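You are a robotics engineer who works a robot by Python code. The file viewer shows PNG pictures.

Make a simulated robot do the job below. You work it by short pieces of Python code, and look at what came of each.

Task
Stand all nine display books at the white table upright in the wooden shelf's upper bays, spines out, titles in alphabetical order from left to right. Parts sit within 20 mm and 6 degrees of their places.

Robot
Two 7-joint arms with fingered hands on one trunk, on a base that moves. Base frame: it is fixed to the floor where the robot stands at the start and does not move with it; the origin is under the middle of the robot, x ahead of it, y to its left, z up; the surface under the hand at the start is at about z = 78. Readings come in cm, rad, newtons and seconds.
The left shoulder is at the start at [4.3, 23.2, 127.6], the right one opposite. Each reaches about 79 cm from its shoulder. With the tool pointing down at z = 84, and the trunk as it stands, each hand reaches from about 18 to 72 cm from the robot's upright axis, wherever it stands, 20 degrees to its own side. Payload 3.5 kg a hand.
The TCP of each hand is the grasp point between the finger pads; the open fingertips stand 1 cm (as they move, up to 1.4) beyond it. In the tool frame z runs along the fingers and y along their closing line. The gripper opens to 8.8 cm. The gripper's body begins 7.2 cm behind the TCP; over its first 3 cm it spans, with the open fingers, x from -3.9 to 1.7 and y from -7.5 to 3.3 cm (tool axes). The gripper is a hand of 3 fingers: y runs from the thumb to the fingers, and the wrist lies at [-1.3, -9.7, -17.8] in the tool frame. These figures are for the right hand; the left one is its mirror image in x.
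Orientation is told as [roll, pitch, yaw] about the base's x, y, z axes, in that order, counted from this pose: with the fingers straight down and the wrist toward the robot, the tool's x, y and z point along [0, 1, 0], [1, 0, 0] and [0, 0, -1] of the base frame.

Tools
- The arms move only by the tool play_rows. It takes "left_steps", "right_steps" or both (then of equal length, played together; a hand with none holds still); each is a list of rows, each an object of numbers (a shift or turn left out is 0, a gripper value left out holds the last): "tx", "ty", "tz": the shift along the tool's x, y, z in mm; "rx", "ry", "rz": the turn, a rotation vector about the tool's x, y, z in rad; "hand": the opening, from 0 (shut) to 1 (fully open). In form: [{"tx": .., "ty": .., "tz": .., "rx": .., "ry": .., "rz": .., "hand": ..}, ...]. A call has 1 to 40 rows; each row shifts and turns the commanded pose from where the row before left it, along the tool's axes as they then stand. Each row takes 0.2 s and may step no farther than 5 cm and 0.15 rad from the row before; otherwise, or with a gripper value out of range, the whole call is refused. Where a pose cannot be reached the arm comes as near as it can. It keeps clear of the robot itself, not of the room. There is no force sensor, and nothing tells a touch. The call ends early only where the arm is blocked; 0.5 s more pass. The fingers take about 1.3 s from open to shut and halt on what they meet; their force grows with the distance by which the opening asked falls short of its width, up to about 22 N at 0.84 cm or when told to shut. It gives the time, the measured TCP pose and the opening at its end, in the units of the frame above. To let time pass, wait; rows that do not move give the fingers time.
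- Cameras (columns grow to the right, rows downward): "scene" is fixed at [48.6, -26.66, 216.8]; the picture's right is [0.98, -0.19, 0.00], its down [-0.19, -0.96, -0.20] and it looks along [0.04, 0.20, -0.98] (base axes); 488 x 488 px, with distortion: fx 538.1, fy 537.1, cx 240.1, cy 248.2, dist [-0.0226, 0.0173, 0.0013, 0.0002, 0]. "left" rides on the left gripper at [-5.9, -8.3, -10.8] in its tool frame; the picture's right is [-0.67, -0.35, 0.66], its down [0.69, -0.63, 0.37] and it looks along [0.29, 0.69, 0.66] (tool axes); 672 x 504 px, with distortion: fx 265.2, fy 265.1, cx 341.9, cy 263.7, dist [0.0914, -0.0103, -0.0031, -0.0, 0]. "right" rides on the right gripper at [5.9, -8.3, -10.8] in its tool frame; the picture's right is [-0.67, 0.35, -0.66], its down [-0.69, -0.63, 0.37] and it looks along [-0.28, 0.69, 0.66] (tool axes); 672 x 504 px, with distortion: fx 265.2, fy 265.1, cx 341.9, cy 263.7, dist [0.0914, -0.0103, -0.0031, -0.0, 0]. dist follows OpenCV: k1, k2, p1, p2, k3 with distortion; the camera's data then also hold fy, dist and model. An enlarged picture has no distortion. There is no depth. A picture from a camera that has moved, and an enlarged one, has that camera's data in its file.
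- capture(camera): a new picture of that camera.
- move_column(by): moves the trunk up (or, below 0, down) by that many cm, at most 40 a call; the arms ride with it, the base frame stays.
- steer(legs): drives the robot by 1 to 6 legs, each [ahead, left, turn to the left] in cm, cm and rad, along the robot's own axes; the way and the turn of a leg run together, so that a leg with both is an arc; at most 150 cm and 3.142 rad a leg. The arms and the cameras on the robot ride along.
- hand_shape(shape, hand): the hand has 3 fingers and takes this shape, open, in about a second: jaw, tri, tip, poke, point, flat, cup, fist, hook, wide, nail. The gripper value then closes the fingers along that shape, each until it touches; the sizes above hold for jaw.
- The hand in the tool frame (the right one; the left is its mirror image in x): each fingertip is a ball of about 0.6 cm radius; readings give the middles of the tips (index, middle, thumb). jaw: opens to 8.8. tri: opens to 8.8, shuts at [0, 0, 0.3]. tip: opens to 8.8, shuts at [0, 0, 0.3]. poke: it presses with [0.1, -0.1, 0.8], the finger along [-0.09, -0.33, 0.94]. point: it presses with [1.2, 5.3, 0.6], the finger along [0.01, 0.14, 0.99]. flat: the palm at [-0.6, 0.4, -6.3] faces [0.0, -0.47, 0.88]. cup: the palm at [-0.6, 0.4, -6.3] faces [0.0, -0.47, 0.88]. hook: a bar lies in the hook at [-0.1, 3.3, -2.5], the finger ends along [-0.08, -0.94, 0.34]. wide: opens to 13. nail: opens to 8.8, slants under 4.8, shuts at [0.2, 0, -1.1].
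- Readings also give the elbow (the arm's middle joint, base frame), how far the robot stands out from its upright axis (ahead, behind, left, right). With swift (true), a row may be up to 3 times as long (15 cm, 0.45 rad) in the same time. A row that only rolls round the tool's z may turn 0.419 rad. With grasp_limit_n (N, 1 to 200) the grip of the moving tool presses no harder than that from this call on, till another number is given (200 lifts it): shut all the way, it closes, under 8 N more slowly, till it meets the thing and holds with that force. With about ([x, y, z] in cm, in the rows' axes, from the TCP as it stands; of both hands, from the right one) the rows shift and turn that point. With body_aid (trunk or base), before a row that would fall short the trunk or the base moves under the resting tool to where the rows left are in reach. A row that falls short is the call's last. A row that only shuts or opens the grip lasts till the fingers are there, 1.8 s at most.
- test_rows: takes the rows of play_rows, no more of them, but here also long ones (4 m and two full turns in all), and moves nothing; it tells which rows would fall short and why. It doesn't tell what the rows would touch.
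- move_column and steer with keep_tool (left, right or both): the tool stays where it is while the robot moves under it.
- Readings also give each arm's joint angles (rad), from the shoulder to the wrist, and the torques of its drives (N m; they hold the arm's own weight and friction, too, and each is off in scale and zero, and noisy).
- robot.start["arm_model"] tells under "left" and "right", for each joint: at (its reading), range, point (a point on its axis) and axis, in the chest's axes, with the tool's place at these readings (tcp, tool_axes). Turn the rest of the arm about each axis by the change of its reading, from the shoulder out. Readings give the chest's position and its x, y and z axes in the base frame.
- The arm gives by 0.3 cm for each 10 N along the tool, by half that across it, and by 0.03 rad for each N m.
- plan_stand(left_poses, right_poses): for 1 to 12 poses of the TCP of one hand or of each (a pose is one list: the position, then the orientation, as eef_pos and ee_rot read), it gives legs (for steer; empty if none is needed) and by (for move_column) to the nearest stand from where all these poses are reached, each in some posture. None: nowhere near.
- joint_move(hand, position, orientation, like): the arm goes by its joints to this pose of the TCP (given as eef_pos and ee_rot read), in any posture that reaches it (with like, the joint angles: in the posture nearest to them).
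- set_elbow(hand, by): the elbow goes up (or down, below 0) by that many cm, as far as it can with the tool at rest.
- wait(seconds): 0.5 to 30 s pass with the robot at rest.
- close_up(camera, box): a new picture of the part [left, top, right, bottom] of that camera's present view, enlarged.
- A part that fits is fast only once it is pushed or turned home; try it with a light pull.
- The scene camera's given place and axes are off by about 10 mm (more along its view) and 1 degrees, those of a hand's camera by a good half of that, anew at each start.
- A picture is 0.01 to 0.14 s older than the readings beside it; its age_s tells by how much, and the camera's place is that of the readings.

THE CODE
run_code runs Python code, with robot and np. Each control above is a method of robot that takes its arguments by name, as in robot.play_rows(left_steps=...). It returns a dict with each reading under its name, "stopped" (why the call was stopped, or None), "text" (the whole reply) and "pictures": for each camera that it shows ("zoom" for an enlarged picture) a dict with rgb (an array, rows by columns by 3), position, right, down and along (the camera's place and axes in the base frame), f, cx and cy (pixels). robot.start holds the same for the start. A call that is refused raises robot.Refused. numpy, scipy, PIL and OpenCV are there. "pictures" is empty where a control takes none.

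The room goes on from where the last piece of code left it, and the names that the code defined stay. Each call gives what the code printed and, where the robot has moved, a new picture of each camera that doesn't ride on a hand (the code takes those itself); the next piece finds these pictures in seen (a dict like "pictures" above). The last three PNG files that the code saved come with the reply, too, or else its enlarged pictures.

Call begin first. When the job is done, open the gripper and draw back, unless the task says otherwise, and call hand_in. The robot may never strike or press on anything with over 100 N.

Request:
begin()

```text
The code runs in /workdir/runs/start0.
clock: 0.0
left_eef_pos: [31.52, 13.69, 132.85]
left_ee_rot: [-0.001, 0.005, 0.002]
left_finger_gap: 8.79
left_shape: jaw
left_fingertips: [[-0.42, 4.8, 0.13], [0.89, 4.93, 0.33], [0.01, -5.07, 0.11]]
left_joint angles: [2.035, 1.269, -0.953, 2.267, -2.114, 2.185, -2.407]
left_joint torques: [8.45, 1.0, 3.74, -3.86, -0.41, -0.27, 0.03]
left_elbow: [21.24, 42.56, 143.2]
right_eef_pos: [32.27, -11.48, 128.09]
right_ee_rot: [0.0, 0.001, 0.001]
right_finger_gap: 8.77
right_shape: jaw
right_fingertips: [[0.55, 4.91, 0.23], [-0.92, 5.01, 0.37], [0.02, -4.99, 0.11]]
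right_joint angles: [1.916, 1.159, -0.953, 2.349, -2.238, 2.171, -2.269]
right_joint torques: [10.33, 1.25, 5.12, -2.18, -0.52, -0.24, -0.05]
right_elbow: [24.64, -41.14, 141.34]
trunk travel left (down, up): [-32.5, 13.0]
robot x, y, heading: [0.48, -0.11, 0.004]
stands out: [38.7, 23.0, 49.4, 47.6]
chest position: [-1.33, -0.04, 124.98]
chest axes: [[0.9989, 0.0, -0.0479], [0.0, 1.0, -0.0001], [0.0479, 0.0001, 0.9989]]
at 0 s; pictures: scene
```

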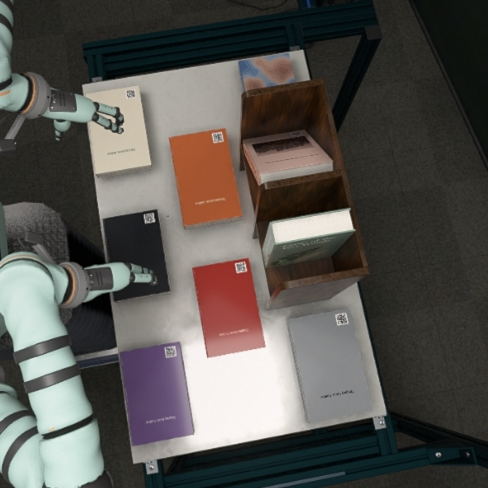

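```python
from PIL import Image
import json
print({k:(v if k!='pictures' else None) for k,v in robot.start.items()})
r=robot.close_up(camera='scene',box=[220,40,400,320])
print(r['text'])
Image.fromarray(r['pictures']['zoom']['rgb']).save('a.png')
for c in ['left','right']:
    r=robot.capture(camera=c)
    print(r['text'])
    Image.fromarray(r['pictures'][c]['rgb']).save(c+'.png')
    print({k:v for k,v in r['pictures'][c].items() if k!='rgb'})
```

```text
{'stopped': None, 'text': 'clock: 0.0\nleft_eef_pos: [31.52, 13.69, 132.85]\nleft_ee_rot: [-0.001, 0.005, 0.002]\nleft_finger_gap: 8.79\nleft_shape: jaw\nleft_fingertips: [[-0.42, 4.8, 0.13], [0.89, 4.93, 0.33], [0.01, -5.07, 0.11]]\nleft_joint angles: [2.035, 1.269, -0.953, 2.267, -2.114, 2.185, -2.407]\nleft_joint torques: [8.45, 1.0, 3.74, -3.86, -0.41, -0.27, 0.03]\nleft_elbow: [21.24, 42.56, 143.2]\nright_eef_pos: [32.27, -11.48, 128.09]\nright_ee_rot: [0.0, 0.001, 0.001]\nright_finger_gap: 8.77\nright_shape: jaw\nright_fingertips: [[0.55, 4.91, 0.23], [-0.92, 5.01, 0.37], [0.02, -4.99, 0.11]]\nright_joint angles: [1.916, 1.159, -0.953, 2.349, -2.238, 2.171, -2.269]\nright_joint torques: [10.33, 1.25, 5.12, -2.18, -0.52, -0.24, -0.05]\nright_elbow: [24.64, -41.14, 141.34]\ntrunk travel left (down, up): [-32.5, 13.0]\nrobot x, y, heading: [0.48, -0.11, 0.004]\nstands out: [38.7, 23.0, 49.4, 47.6]\nchest position: [-1.33, -0.04, 124.98]\nchest axes: [[0.9989, 0.0, -0.0479], [0.0, 1.0, -0.0001], [0.0479, 0.0001, 0.9989]]', 'clock': 0.0, 'left_eef_pos': [31.52, 13.69, 132.85], 'left_ee_rot': [-0.001, 0.005, 0.002], 'left_finger_gap': 8.79, 'left_shape': 'jaw', 'left_fingertips': [[-0.42, 4.8, 0.13], [0.89, 4.93, 0.33], [0.01, -5.07, 0.11]], 'left_joint angles': [2.035, 1.269, -0.953, 2.267, -2.114, 2.185, -2.407],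 'left_joint torques': [8.45, 1.0, 3.74, -3.86, -0.41, -0.27, 0.03], 'left_elbow': [21.24, 42.56, 143.2], 'right_eef_pos': [32.27, -11.48, 128.09], 'right_ee_rot': [0.0, 0.001, 0.001], 'right_finger_gap': 8.77, 'right_shape': 'jaw', 'right_fingertips': [[0.55, 4.91, 0.23], [-0.92, 5.01, 0.37], [0.02, -4.99, 0.11]], 'right_joint angles': [1.916, 1.159, -0.953, 2.349, -2.238, 2.171, -2.269], 'right_joint torques': [10.33, 1.25, 5.12, -2.18, -0.52, -0.24, -0.05], 'right_elbow': [24.64, -41.14, 141.34], 'trunk travel left (down, up)': [-32.5, 13.0], 'robot x, y, heading': [0.48, -0.11, 0.004], 'stands out': [38.7, 23.0, 49.4, 47.6], 'chest position': [-1.33, -0.04, 124.98], 'chest axes': [[0.9989, 0.0, -0.0479], [0.0, 1.0, -0.0001], [0.0479, 0.0001, 0.9989]], 'pictures': None, 'arm_model': {'left': {'at': [2.03558, 1.26851, -0.95278, 2.26806, -2.11394, 2.18463, -2.40663], 'range': [[-1.15192, 2.96706], [-0.40143, 2.56563], [-2.56563, 2.56563], [0.03491, 2.51327], [-2.86234, 2.86234], [-2.86234, 2.86234], [-3.00197, 3.00197]], 'point': [[3.77, 17.29, 0.11], [5.54, 23.18, 2.87], [10.11, 29.61, 7.27], [21.75, 42.65, 19.41], [22.91, 33.98, 23.36], [21.66, 14.91, 26.91], [25.18, 14.91, 22.69]], 'axis': [[0.0005, -0.9553, -0.2956], [-0.4498, -0.2642, 0.8531], [-0.5056, -0.7121, -0.4871], [0.7932, -0.1615, -0.5871], [0.0644, 0.981, -0.1829], [0.1261, 0.6425, 0.7559], [-0.6399, 0.0, 0.7685]], 'slides': [False, False, False, False, False, False, False], 'tcp': [32.2, 13.64, 9.62], 'tool_axes': [[-0.0001, 1.0, 0.0], [0.9988, 0.0001, 0.0485], [0.0485, 0.0, -0.9988]]}, 'right': {'at': [1.91585, 1.15925, -0.95243, 2.34956, -2.23664, 2.17102, -2.26858], 'range': [[-1.15192, 2.96706], [-0.40143, 2.56563], [-2.56563, 2.56563], [0.03491, 2.51327], [-2.86234, 2.86234], [-2.86234, 2.86234], [-3.00197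, 3.00197]], 'point': [[3.77, -17.31, 0.11], [5.64, -23.26, 2.66], [11.18, -29.21, 6.6], [25.23, -40.98, 17.41], [25.82, -31.86, 20.33], [22.75, -12.75, 22.18], [26.27, -12.75, 17.95]], 'axis': [[-0.0005, -0.9554, 0.2954], [0.3398, -0.278, -0.8985], [0.6137, -0.6583, 0.4358], [-0.69, -0.179, 0.7013], [-0.158, 0.9828, 0.0954], [-0.1908, 0.5567, -0.8085], [0.6394, 0.001, -0.7689]], 'slides': [False, False, False, False, False, False, False], 'tcp': [33.28, -11.46, 4.88], 'tool_axes': [[-0.0008, 1.0, 0.0006], [0.9989, 0.0007, 0.0479], [0.0479, 0.0006, -0.9989]]}}}
1.73 times; it has an f, cx and cy of its own
taken
{'position': array([ 23.15,   7.87, 143.57]), 'right': array([-0.3498, -0.6701, -0.6547]), 'down': array([-0.6308,  0.6852, -0.3643]), 'along': array([ 0.6927,  0.2856, -0.6623]), 'f': 265.2, 'cx': 341.9, 'cy': 263.7, 'fy': 265.1, 'dist': array([ 0.0914, -0.0103, -0.0031, -0.    ,  0.    ]), 'model': 'radial', 'age_s': 0.048}
taken
{'position': array([ 24.11,  -5.64, 138.98]), 'right': array([ 0.3492, -0.67  ,  0.6551]), 'down': array([-0.6294, -0.6856, -0.3657]), 'along': array([ 0.6941, -0.2846, -0.6611]), 'f': 265.2, 'cx': 341.9, 'cy': 263.7, 'fy': 265.1, 'dist': array([ 0.0914, -0.0103, -0.0031, -0.    ,  0.    ]), 'model': 'radial', 'age_s': 0.029}
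at 0 s; pictures: a.png, left.png, right.png
```

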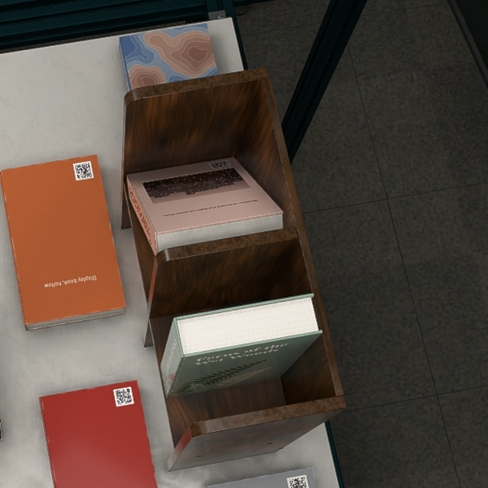

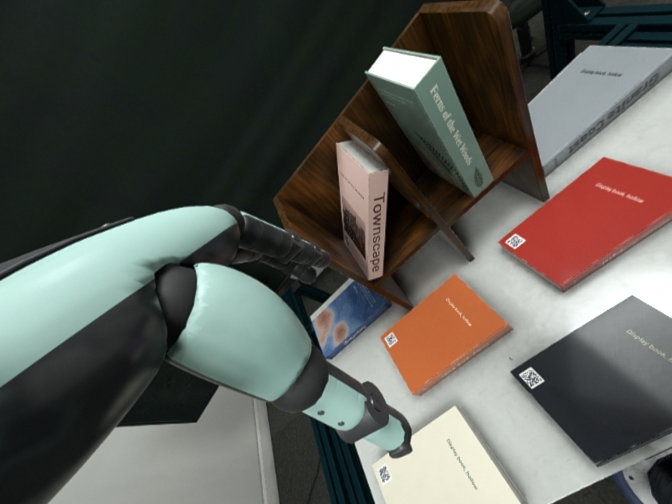

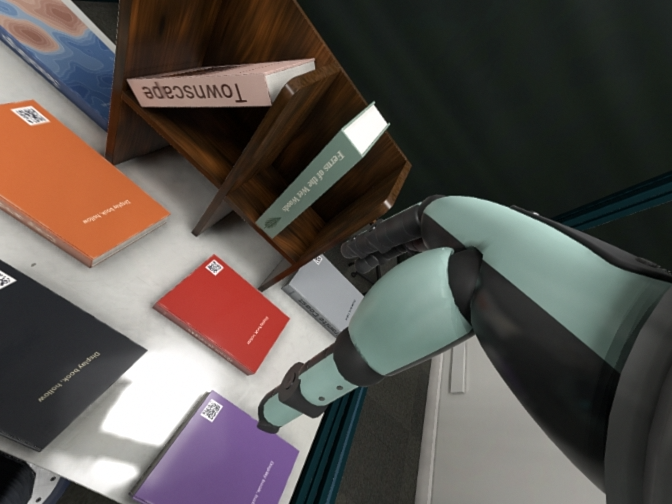

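```python
def zoom(cam,box,name):
    r=robot.close_up(camera=cam,box=box)
    p=r['pictures']['zoom']
    Image.fromarray(p['rgb']).save(name)
    return p
p=zoom('scene',[60,40,260,240],'a.png')
print({k:v for k,v in p.items() if k!='rgb'}, p['rgb'].shape)
p=zoom('scene',[90,190,290,460],'b.png')
p=zoom('scene',[220,240,420,440],'c.png')
print({k:v for k,v in robot.start['pictures']['scene'].items() if k!='rgb'})
```

```text
{'position': array([ 48.6 , -26.66, 216.8 ]), 'right': array([ 0.9809, -0.1946,  0.    ]), 'down': array([-0.1906, -0.961 , -0.2002]), 'along': array([ 0.039 ,  0.1964, -0.9797]), 'f': 1300.9, 'cx': 438.9, 'cy': 507.7, 'age_s': 0.121} (488, 488, 3)
{'position': array([ 48.6 , -26.66, 216.8 ]), 'right': array([ 0.9809, -0.1946,  0.    ]), 'down': array([-0.1906, -0.961 , -0.2002]), 'along': array([ 0.039 ,  0.1964, -0.9797]), 'f': 538.1, 'cx': 240.1, 'cy': 248.2, 'fy': 537.1, 'dist': array([-0.0226,  0.0173,  0.0013,  0.0002,  0.    ]), 'model': 'radial', 'age_s': 0.121}
at 0 s; pictures: a.png, b.png, c.png
```

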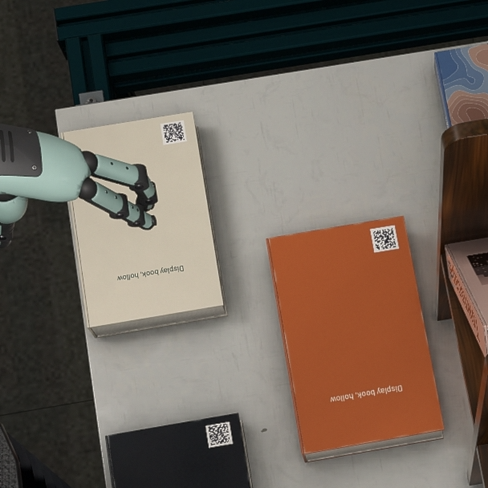

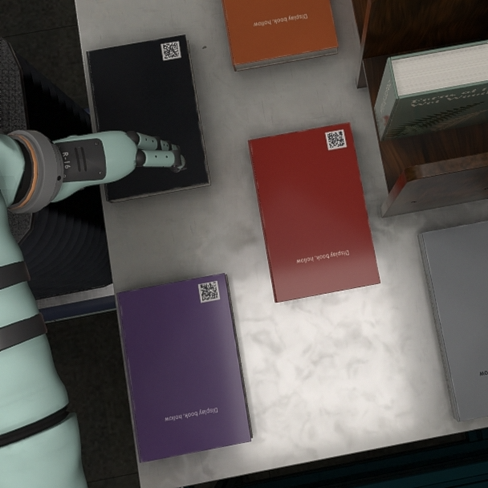

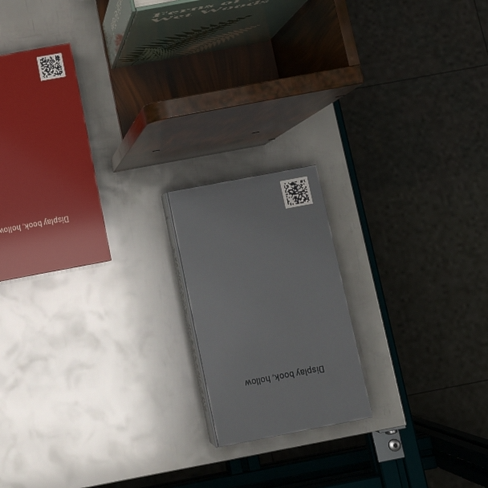

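```python
import cv2
from scipy.spatial.transform import Rotation as Rot
R0=np.array([[0,1,0],[1,0,0],[0,0,-1.]]).T
def rpy2R(rpy): return Rot.from_euler('xyz',rpy).as_matrix()@R0
def R2rpy(R): return Rot.from_matrix(R@R0.T).as_euler('xyz')
def camK(p):
    K=np.array([[p['f'],0,p['cx']],[0,p.get('fy',p['f']),p['cy']],[0,0,1.]])
    d=np.array(p.get('dist',np.zeros(5)),float)
    Rc=np.array([p['right'],p['down'],p['along']],float)
    return K,d,Rc,np.array(p['position'],float)
def proj(p,P):
    K,d,Rc,c=camK(p)
    P=np.array(P,float).reshape(-1,3)
    Q=(P-c)@Rc.T
    x=Q[:,0]/Q[:,2];y=Q[:,1]/Q[:,2];r2=x*x+y*y
    k=1+d[0]*r2+d[1]*r2*r2+d[4]*r2**3
    xd=x*k+2*d[2]*x*y+d[3]*(r2+2*x*x); yd=y*k+d[2]*(r2+2*y*y)+2*d[3]*x*y
    out=np.stack([K[0,0]*xd+K[0,2],K[1,1]*yd+K[1,2]],1)
    out[(Q[:,2]<=0.1)|(r2>5)]=-1e4
    return out
def ray(p,uv):
    K,d,Rc,c=camK(p)
    u=cv2.undistortPointsIter(np.array(uv,float).reshape(-1,1,2),K,d,None,None,(cv2.TERM_CRITERIA_COUNT|cv2.TERM_CRITERIA_EPS,50,1e-9)).reshape(-1,2)
    v=np.c_[u,np.ones(len(u))]@Rc
    return c,v/np.linalg.norm(v,axis=1,keepdims=True)
def bp(p,uv,val,ax=2):
    c,v=ray(p,uv)
    return c+v*((val-c[ax])/v[:,ax])[:,None]
def tri(obs):
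    A=np.zeros((3,3));b=np.zeros(3);L=[]
    for p,uv in obs:
        c,v=ray(p,uv);v=v[0];M=np.eye(3)-np.outer(v,v);A+=M;b+=M@c;L.append((c,M))
    X=np.linalg.solve(A,b)
    return X.round(2),[round(float(np.linalg.norm(M@(X-c))),2) for c,M in L]
def plane_view(p,O,U,V,w,h,s):
    # O corner, U right dir, V down dir, w,h in cm, s px/cm
    uu,vv=np.meshgrid(np.arange(int(w*s))/s,np.arange(int(h*s))/s)
    P=np.array(O,float)+uu[...,None]*np.array(U,float)+vv[...,None]*np.array(V,float)
    m=proj(p,P.reshape(-1,3)).reshape(*uu.shape,2).astype(np.float32)
    return cv2.remap(p['rgb'],m[...,0],m[...,1],cv2.INTER_CUBIC)
def topview(p,z,x0,x1,y0,y1,s=8,grid=10):
    im=plane_view(p,[x1,y1,z],[0,-1,0],[-1,0,0],y1-y0,x1-x0,s).copy()
    ov=im.copy()
    for x in range(int(np.ceil(x0/grid))*grid,int(x1)+1,grid):
        r=int(round((x1-x)*s));cv2.line(ov,(0,r),(im.shape[1],r),(0,255,255),1);cv2.putText(im,str(x),(2,r-2),0,0.45,(255,255,0),1);cv2.putText(ov,str(x),(2,r-2),0,0.45,(255,255,0),1)
    for y in range(int(np.ceil(y0/grid))*grid,int(y1)+1,grid):
        c=int(round((y1-y)*s));cv2.line(ov,(c,0),(c,im.shape[0]),(0,255,255),1);cv2.putText(im,str(y),(c+2,12),0,0.45,(255,255,0),1);cv2.putText(ov,str(y),(c+2,12),0,0.45,(255,255,0),1)
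    return cv2.addWeighted(im,0.65,ov,0.35,0)
def save(im,name): Image.fromarray(im).save(name)
S0=robot.start['pictures']['scene']
save(topview(S0,78,10,100,-65,60,8),'a.png')
```

```text
at 0 s; pictures: a.png
```

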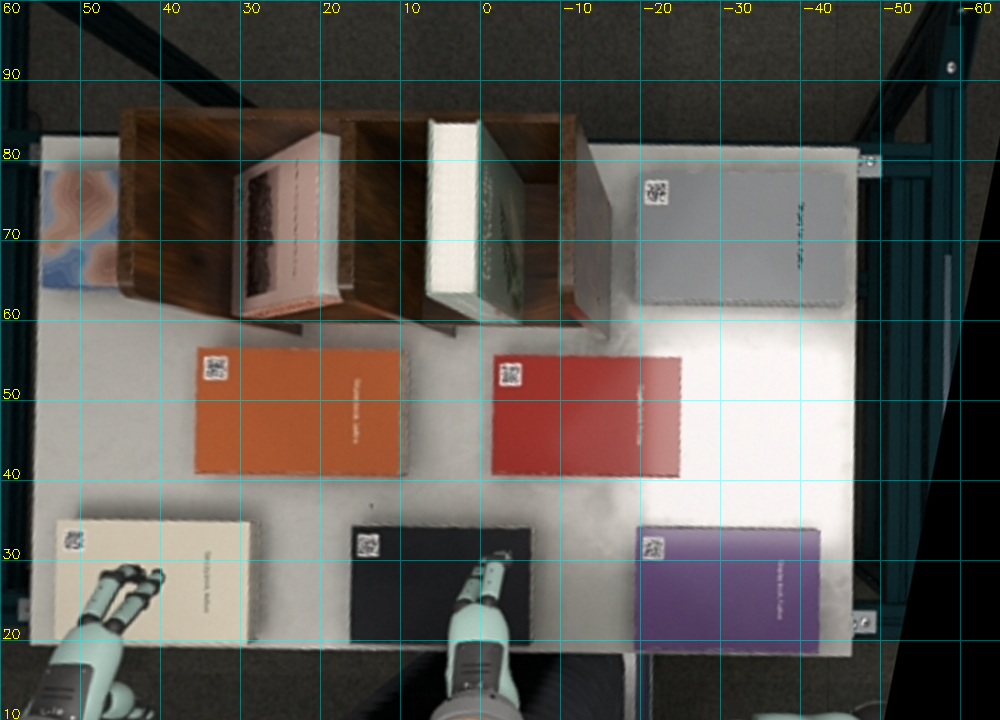

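```python
pL=robot.capture(camera='left')['pictures']['left']; pR=robot.capture(camera='right')['pictures']['right']
zL1=zoom('left',[260,0,600,320],'a.png')
zR1=zoom('right',[90,0,430,320],'b.png')
zL2=zoom('left',[500,30,672,200],'c.png')
print(zL1['rgb'].shape)
```

```text
(506, 672, 3)
at 0 s; pictures: a.png, b.png, c.png
```

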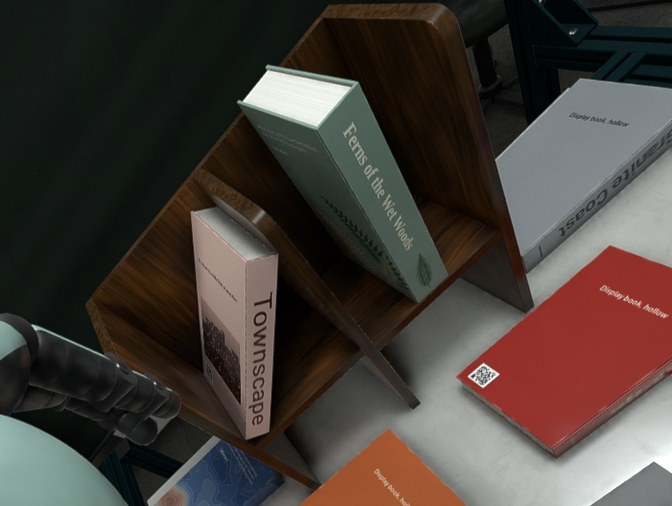

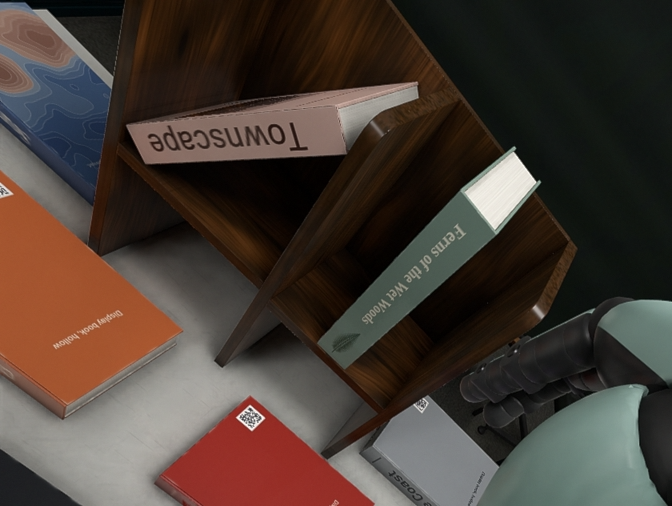

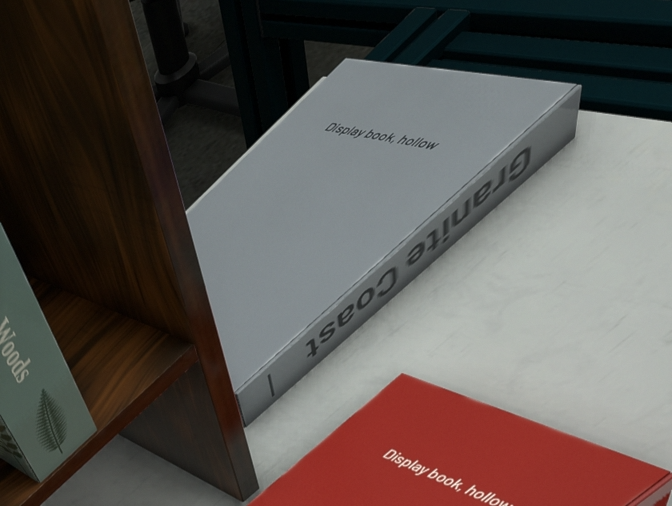

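```python
import time
ST=dict(robot.start)
def upd(r,quiet=False):
    global ST
    for k,v in r.items():
        if k!='pictures': ST[k]=v
    if r.get('stopped'): print('STOPPED:',r['stopped'])
    return r
def pose(h): return np.array(ST[h+'_eef_pos'],float), rpy2R(ST[h+'_ee_rot'])
def show(h=None):
    for hh in ([h] if h else ['left','right']):
        p,R=pose(hh)
        print(hh,'p',p,'z',R[:,2].round(3),'y',R[:,1].round(3),'gap',ST[hh+'_finger_gap'],ST[hh+'_shape'],'q',np.round(ST[hh+'_joint angles'],2),'elb',ST[hh+'_elbow'])
    print('base',ST['robot x, y, heading'],'chest',ST['chest position'],'trunk',ST['trunk travel left (down, up)'],'t',ST['clock'])
def Rzy(z,y):
    z=np.array(z,float);z/=np.linalg.norm(z);y=np.array(y,float);y=y-z*(y@z);y/=np.linalg.norm(y)
    return np.stack([np.cross(y,z),y,z],1)
def Rx(d): return Rot.from_euler('x',d,degrees=True).as_matrix()
def Ry(d): return Rot.from_euler('y',d,degrees=True).as_matrix()
def Rz(d): return Rot.from_euler('z',d,degrees=True).as_matrix()
def mkrows(p,R,wps,step=3.0,astep=0.12):
    rows=[]
    for w in wps:
        p1=np.array(w[0],float) if w[0] is not None else p; R1=w[1] if w[1] is not None else R
        st=w[2] if len(w)>2 and w[2] else step
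        rv=Rot.from_matrix(R.T@R1).as_rotvec()
        n=max(1,int(np.ceil(max(np.linalg.norm(p1-p)/st,np.linalg.norm(rv)/astep)-1e-6)))
        pp,RR=p,R
        for i in range(1,n+1):
            pi=p+(p1-p)*i/n; Ri=R@Rot.from_rotvec(rv*i/n).as_matrix()
            t=RR.T@(pi-pp)*10; r=rv/n
            rows.append(dict(tx=float(t[0]),ty=float(t[1]),tz=float(t[2]),rx=float(r[0]),ry=float(r[1]),rz=float(r[2])))
            pp,RR=pi,Ri
        p,R=p1,R1
    return rows
def go(h,wps,step=3.0,astep=0.12,hand=None,**kw):
    p,R=pose(h)
    rows=mkrows(p,R,wps,step,astep)
    if hand is not None: rows[0]['hand']=float(hand)
    for i in range(0,len(rows),40):
        r=upd(robot.play_rows(**{h+'_steps':rows[i:i+40]},**kw))
        if r.get('stopped'): break
    return r
def test(h,wps,step=3.0,astep=0.12):
    p,R=pose(h)
    rows=mkrows(p,R,wps,step,astep)
    if len(rows)>40: rows=mkrows(p,R,wps,30,0.8)
    r=robot.test_rows(**{h+'_steps':rows}); return r['text']
def grip(h,v,**kw):
    return upd(robot.play_rows(**{h+'_steps':[{'hand':float(v)}]},**kw))
def cap(c): return robot.capture(camera=c)['pictures'][c]
def level(p,target=None,f=500,w=900,h=675,up=(0,0,1)):
    # virtual upright pinhole view
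    c=np.array(p['position'],float)
    a=np.array(p['along'],float) if target is None else np.array(target,float)-c
    a=a/np.linalg.norm(a); r=np.cross(a,up); r/=np.linalg.norm(r); d=np.cross(a,r)
    uu,vv=np.meshgrid(np.arange(w)-w/2,np.arange(h)-h/2)
    P=c+100*(a+uu[...,None]/f*r+vv[...,None]/f*d)
    m=proj(p,P.reshape(-1,3)).reshape(h,w,2).astype(np.float32)
    return dict(rgb=cv2.remap(p['rgb'],m[...,0],m[...,1],cv2.INTER_CUBIC),position=c,right=r,down=d,along=a,f=f,cx=w/2,cy=h/2)
r=upd(robot.steer(legs=[[-20,0,0]]))
print(r['text'])
pL1=cap('left');pR1=cap('right')
save(level(pL1,[45,10,80],f=400)['rgb'],'a.png');save(level(pR1,[45,-10,80],f=400)['rgb'],'b.png')
```

```text
clock: 2.2
left_eef_pos: [11.33, 13.82, 132.92]
left_ee_rot: [-0.001, 0.003, 0.003]
left_finger_gap: 8.79
left_shape: jaw
left_fingertips: [[-0.42, 4.8, 0.13], [0.89, 4.93, 0.33], [0.01, -5.07, 0.11]]
left_joint angles: [2.035, 1.269, -0.953, 2.267, -2.114, 2.183, -2.407]
left_joint torques: [7.97, 0.41, 3.55, -4.06, -0.46, -0.34, -0.03]
left_elbow: [1.51, 42.94, 143.23]
right_eef_pos: [12.2, -11.4, 128.15]
right_ee_rot: [0.0, 0.0, 0.003]
right_finger_gap: 8.77
right_shape: jaw
right_fingertips: [[0.55, 4.91, 0.23], [-0.92, 5.01, 0.37], [0.02, -4.99, 0.11]]
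right_joint angles: [1.916, 1.159, -0.953, 2.347, -2.236, 2.169, -2.271]
right_joint torques: [9.67, 0.86, 4.83, -2.3, -0.58, -0.29, -0.07]
right_elbow: [5.03, -40.83, 141.18]
trunk travel left (down, up): [-32.5, 12.9]
robot x, y, heading: [-19.72, -0.14, 0.002]
stands out: [38.5, 23.1, 49.4, 47.6]
chest position: [-21.56, 0.02, 125.07]
chest axes: [[0.999, 0.0011, -0.0458], [-0.0011, 1.0, -0.0001], [0.0458, 0.0002, 0.999]]
at 2 s; pictures: scene, a.png, b.png
```

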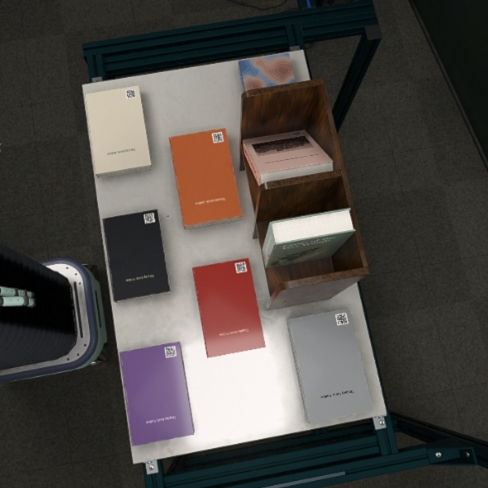

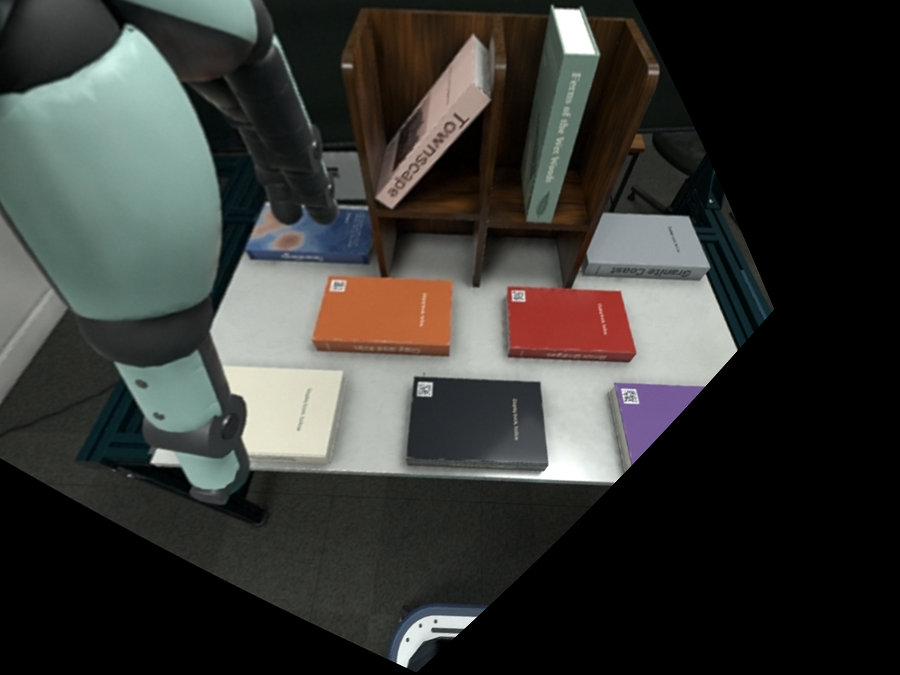

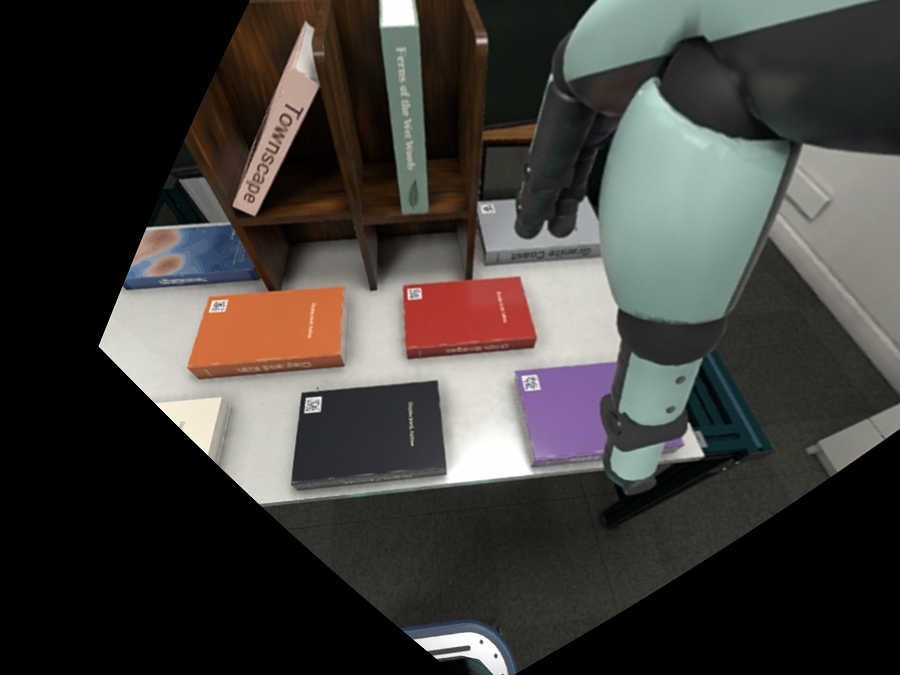

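```python
S1=seen['scene']
upd(robot.steer(legs=[[-14,0,0]]))
upd(robot.move_column(by=-30))
show()
pL2=cap('left');pR2=cap('right')
save(level(pL2,[45,10,80],f=400)['rgb'],'a.png');save(level(pR2,[45,-10,80],f=400)['rgb'],'b.png')
```

```text
left p [ -1.63  13.68 112.46] z [-0.032 -0.001 -0.999] y [ 0.999  0.    -0.032] gap 8.79 jaw q [ 2.33  1.3  -0.83  2.34 -2.05  2.38 -2.38] elb [-5.58, 42.11, 122.3]
right p [ -0.9  -11.56 107.54] z [-0.027 -0.002 -1.   ] y [ 1.     0.003 -0.027] gap 8.77 jaw q [ 2.2   1.18 -0.82  2.45 -2.15  2.37 -2.22] elb [-1.76, -39.52, 120.53]
base [-33.41, 0.18, 0.006] chest [-28.49, -0.03, 104.51] trunk [-12.9, 32.6] t 7.0
at 7 s; pictures: scene, a.png, b.png
```

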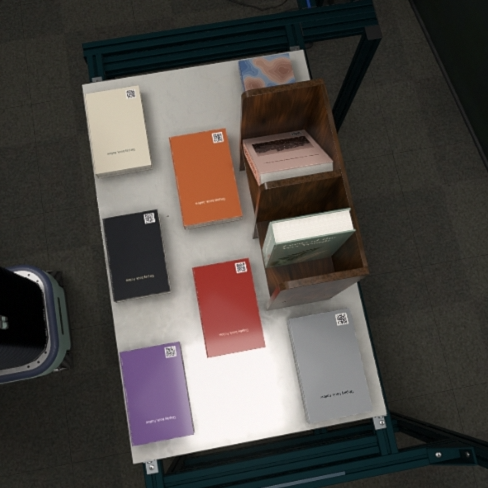

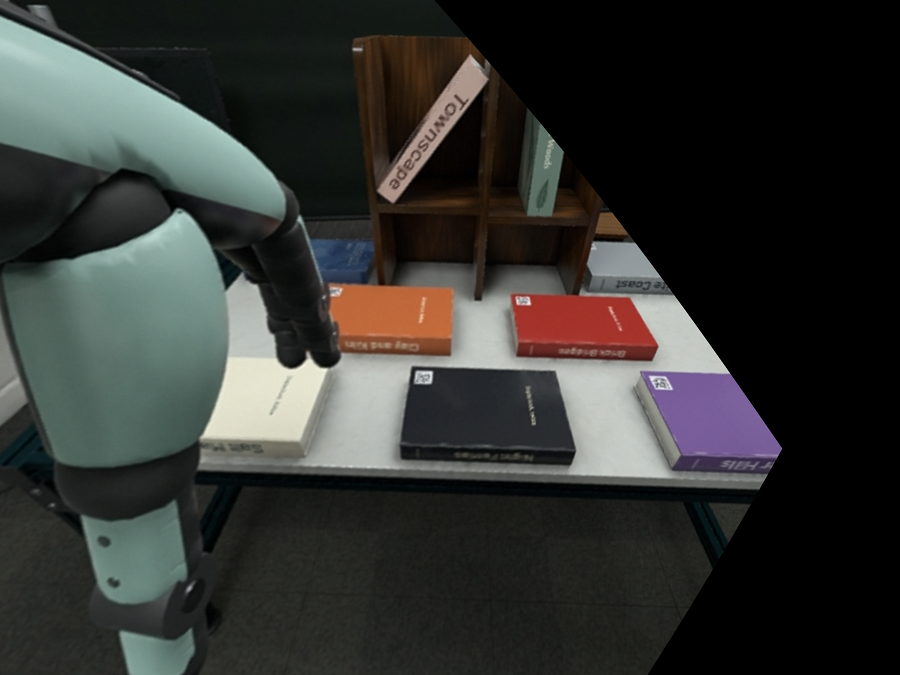

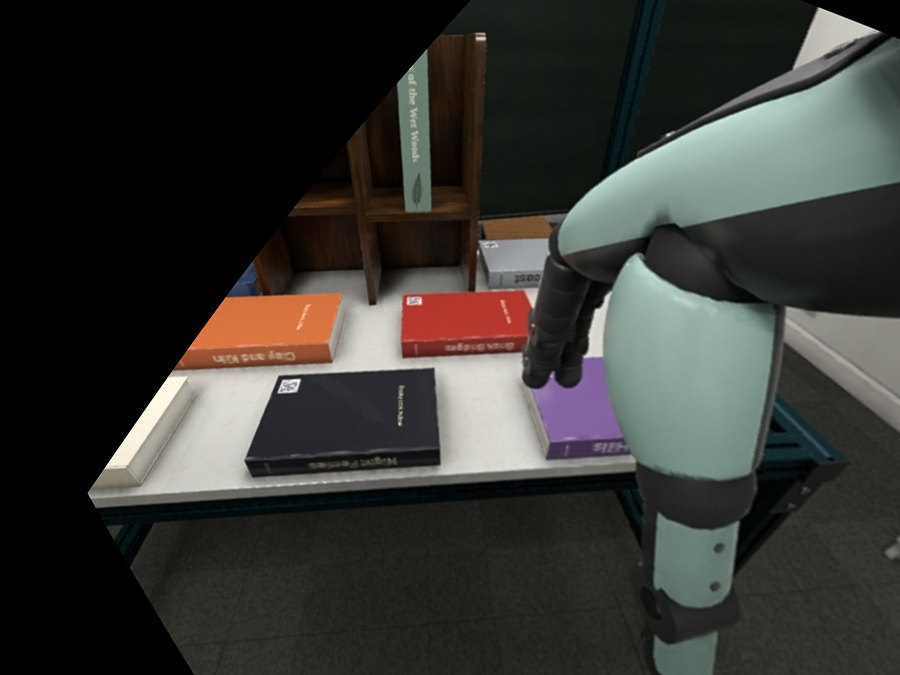

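```python
AM=robot.start['arm_model']
def chest():
    return np.array(ST['chest position'],float), np.array(ST['chest axes'],float).T
def fk(h,q,ch=None,full=False):
    m=AM[h]; c,C=ch if ch else chest()
    R=np.eye(3);t=np.zeros(3);pts=[];axs=[]
    for i in range(7):
        a=np.array(m['axis'][i]);a=a/np.linalg.norm(a);P=np.array(m['point'][i])
        pts.append(R@P+t);axs.append(R@a)
        Ri=Rot.from_rotvec(a*(q[i]-m['at'][i])).as_matrix()
        t=t+R@(P-Ri@P);R=R@Ri
    p=C@(R@np.array(m['tcp'])+t)+c; Rt=C@R@np.array(m['tool_axes']).T
    if full: return p,Rt,np.array(pts)@C.T+c,np.array(axs)@C.T
    return p,Rt
for h in ['left','right']:
    p,R,pts,axs=fk(h,ST[h+'_joint angles'],full=True);print(p,pose(h)[0],Rot.from_matrix(R.T@pose(h)[1]).magnitude());print(pts.round(1))
pL,RL=pose('left');pR,RR=pose('right')
RL1=Rz(25)@Ry(-15)@RL; RR1=Rz(-25)@Ry(-15)@RR
print(test('left',[([0,30,110],RL1)]));print(test('right',[([0,-26,108],RR1)]))
```

```text
[ -1.88269123  13.63870609 112.59432391] [ -1.63  13.68 112.46] 0.002719741616413837
[[-24.9  17.3 103.6]
 [-22.6  23.  106.3]
 [-17.7  29.3 110.6]
 [ -5.7  42.  122.7]
 [ -6.4  33.4 126.9]
 [-11.   14.9 130.6]
 [ -7.9  14.9 126.2]]
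[ -1.07889327 -11.5307544  107.78772866] [ -0.9  -11.56 107.54] 0.002148980453282158
[[-24.8 -17.3 103.6]
 [-22.4 -23.1 106.1]
 [-16.5 -28.7 109.9]
 [ -1.9 -39.8 120.8]
 [ -3.4 -30.8 123.9]
 [-10.3 -12.8 125.8]
 [ -7.1 -12.8 121.3]]
left hand would fall short: row 5, 6 (row 5: joint 4, 6 at its end (1 is at the shoulder); short by 1.9 cm and 0.052 rad; another posture of the arm reaches the last pose; with body_aid the robot looks for a place from which the rows are in reach)
left fingertips at the last pose, as now bent (base frame): [[4.7, 31.6, 110.8], [4.2, 32.9, 110.7], [-4.3, 28.0, 108.6]]
right hand would fall short: row 2, 3, 4, 5 (row 2: joint 4, 6 at its end (1 is at the shoulder); short by 1.0 cm and 0.035 rad; the last pose is in reach with the trunk moved by -5.0 cm; with body_aid the robot looks for a place from which the rows are in reach)
right fingertips at the last pose, as now bent (base frame): [[4.7, -27.5, 108.8], [4.2, -28.8, 108.8], [-4.3, -23.9, 106.7]]
at 7 s; pictures: scene
```

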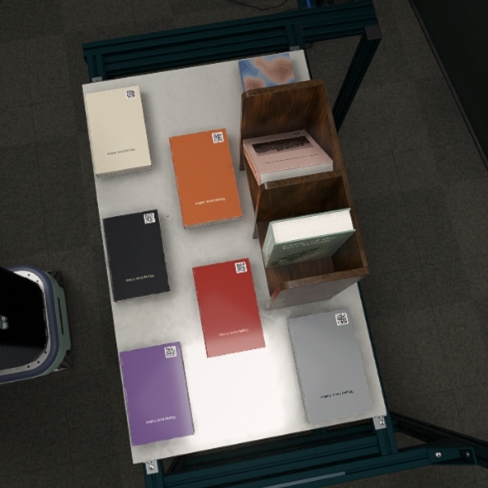

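```python
RL1=Rz(30)@Ry(-15)@RL; RR1=Rz(-30)@Ry(-15)@RR
for h,p,R in [('left',[12,42,105],RL1),('right',[12,-36,103],RR1)]:
    t=test(h,[(p,R)]);print(t)
    if 'would fall short' not in t: go(h,[(p,R)],step=4)
show()
pL3=cap('left');pR3=cap('right')
save(level(pL3,[45,30,80],f=400)['rgb'],'a.png');save(level(pR3,[45,-20,80],f=400)['rgb'],'b.png')
```

```text
every row is in reach
left fingertips at the last pose, as now bent (base frame): [[16.5, 44.0, 105.8], [15.9, 45.3, 105.7], [7.9, 39.6, 103.6]]
every row is in reach
right fingertips at the last pose, as now bent (base frame): [[16.3, -38.1, 103.9], [15.7, -39.4, 103.8], [7.7, -33.8, 101.7]]
left p [ 12.17  41.82 104.82] z [ 0.195  0.113 -0.974] y [0.845 0.486 0.225] gap 8.76 jaw q [ 1.85  2.09 -1.15  2.29 -2.36  1.66 -2.42] elb [-23.83, 52.09, 114.78]
right p [ 12.   -36.24 102.92] z [ 0.2   -0.11  -0.974] y [ 0.844 -0.485  0.228] gap 8.76 jaw q [ 1.37  1.97 -0.63  2.4  -2.44  1.8  -2.26] elb [-19.95, -51.59, 115.34]
base [-33.4, 0.18, 0.006] chest [-28.26, 0.03, 104.22] trunk [-12.9, 32.6] t 11.8
at 12 s; pictures: scene, a.png, b.png
```

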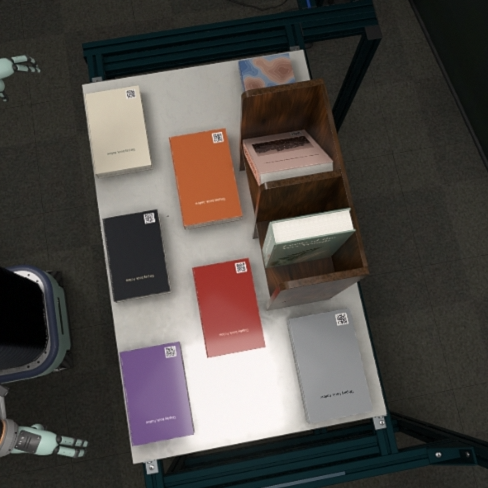

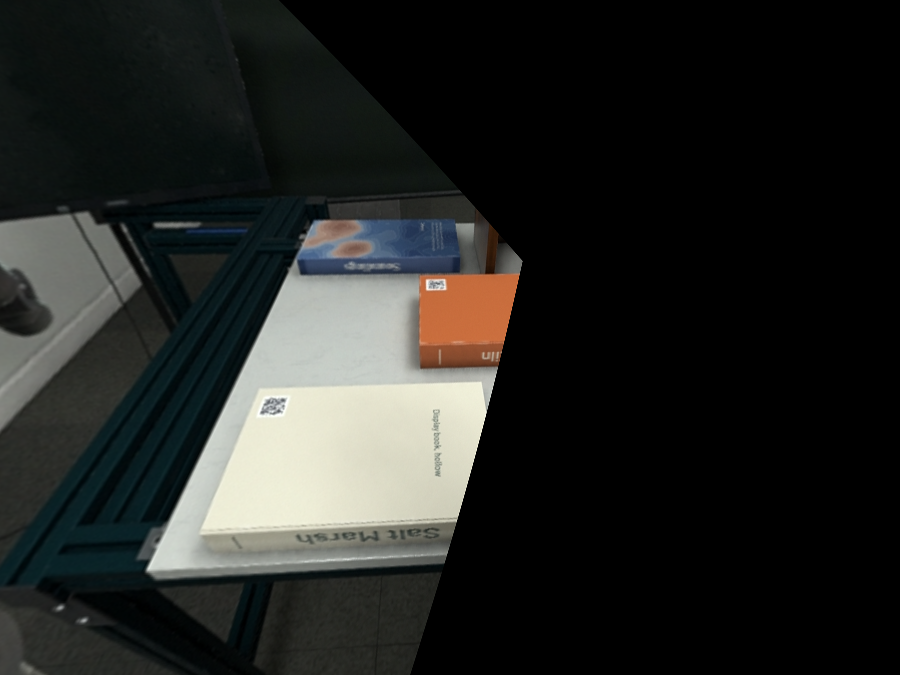

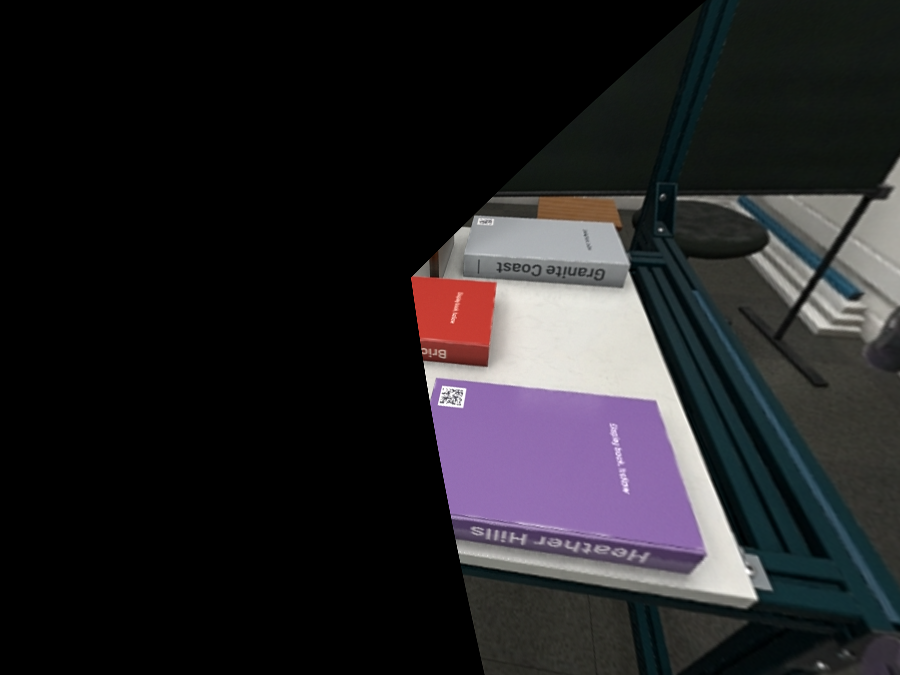

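```python
def zat(cam,P,half,name=None,lev=True,p=None):
    p=p or cap(cam)
    uv=proj(p,P)[0];H,W=p['rgb'].shape[:2]
    hw=half;hh=half*H/W
    u=np.clip(uv[0],hw,W-hw);v=np.clip(uv[1],hh,H-hh)
    z=robot.close_up(camera=cam,box=[int(u-hw),int(v-hh),int(u+hw),int(v+hh)])['pictures']['zoom']
    if name:
        if lev:
            l=level(z,P,f=z['f'],w=760,h=700);save(l['rgb'],name);return z,l
        save(z['rgb'],name)
    return z,z
z,l=zat('left',[62,40,80],80)
l=level(z,[62,40,80],f=z['f']*1.3,w=800,h=400);save(l['rgb'][::-1,::-1],'a.png')
save(pL3['rgb'],'b.png')
```

```text
at 12 s; pictures: a.png, b.png
```

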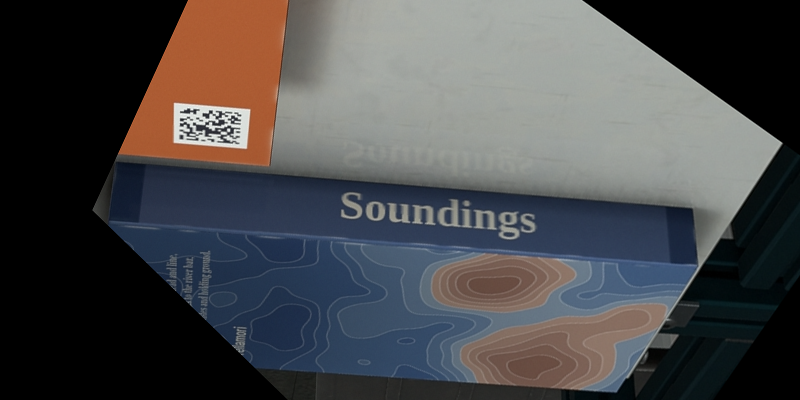

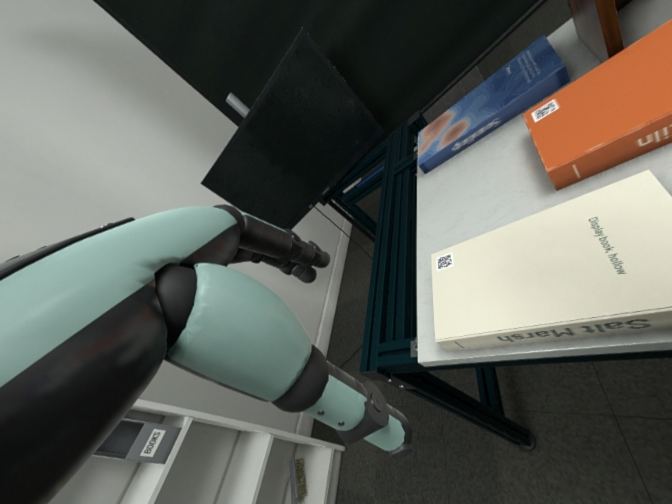

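```python
l1=level(pL1,[45,10,80],f=400);r1=level(pR1,[45,-10,80],f=400);l2=level(pL2,[45,10,80],f=400);r2=level(pR2,[45,-10,80],f=400)
l3=level(pL3,[45,30,80],f=400);r3=level(pR3,[45,-20,80],f=400)
print('mid foot',tri([(l1,(478,285)),(r1,(373,289)),(l2,(478,299)),(r2,(372,303)),(S1,(256,237))]))
print('mid shelf',tri([(l1,(484,216)),(r1,(358,213)),(l2,(482,212)),(r2,(361,211))]))
print('right top',tri([(l1,(653,70)),(r1,(481,40)),(r2,(480,38))]))
print('black near-left top',tri([(l1,(407,457)),(r1,(292,481)),(l2,(401,446)),(r2,(247,461))]))
print('black near-right top',tri([(l1,(548,462)),(r1,(446,473)),(l2,(576,450)),(r2,(440,451))]))
print('black near-right bot',tri([(l2,(572,464)),(r2,(439,464))]))
print('black far-right top',tri([(l1,(541,382)),(r1,(438,381)),(l2,(556,371)),(r2,(435,369)),(S1,(170,292))]))
print('red near-left top',tri([(l1,(508,347)),(r1,(406,347)),(l2,(517,343)),(r2,(402,343)),(S1,(193,267))]))
print('red near-left bot',tri([(l1,(508,357)),(r1,(407,358)),(l2,(517,357)),(r2,(403,357))]))
save(plane_view(pL1,[59,30,130],[0,-1,0],[0,0,-1],55,58,12),'a.png')
save(plane_view(pR1,[59,30,130],[0,-1,0],[0,0,-1],55,58,12),'b.png')
```

```text
mid foot (array([59.13,  4.15, 78.87]), [0.63, 0.18, 0.7, 0.17, 1.05])
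mid shelf (array([61.15,  4.37, 95.97]), [0.38, 0.54, 0.53, 0.31])
right top (array([ 60.81, -15.39, 119.93]), [0.21, 0.13, 0.17])
black near-left top (array([22.25, 15.49, 79.87]), [0.42, 0.25, 0.05, 0.24])
black near-right top (array([21.5 , -6.75, 80.78]), [0.51, 0.57, 0.22, 0.19])
black near-right bot (array([21.57, -6.77, 78.13]), [0.04, 0.04])
black far-right top (array([35.  , -6.77, 81.95]), [0.66, 0.36, 0.42, 0.31, 0.71])
red near-left top (array([41.92, -1.67, 81.79]), [0.99, 0.73, 0.53, 0.61, 0.75])
red near-left bot (array([42.94, -1.77, 77.67]), [0.57, 0.21, 0.09, 0.46])
at 12 s; pictures: a.png, b.png
```

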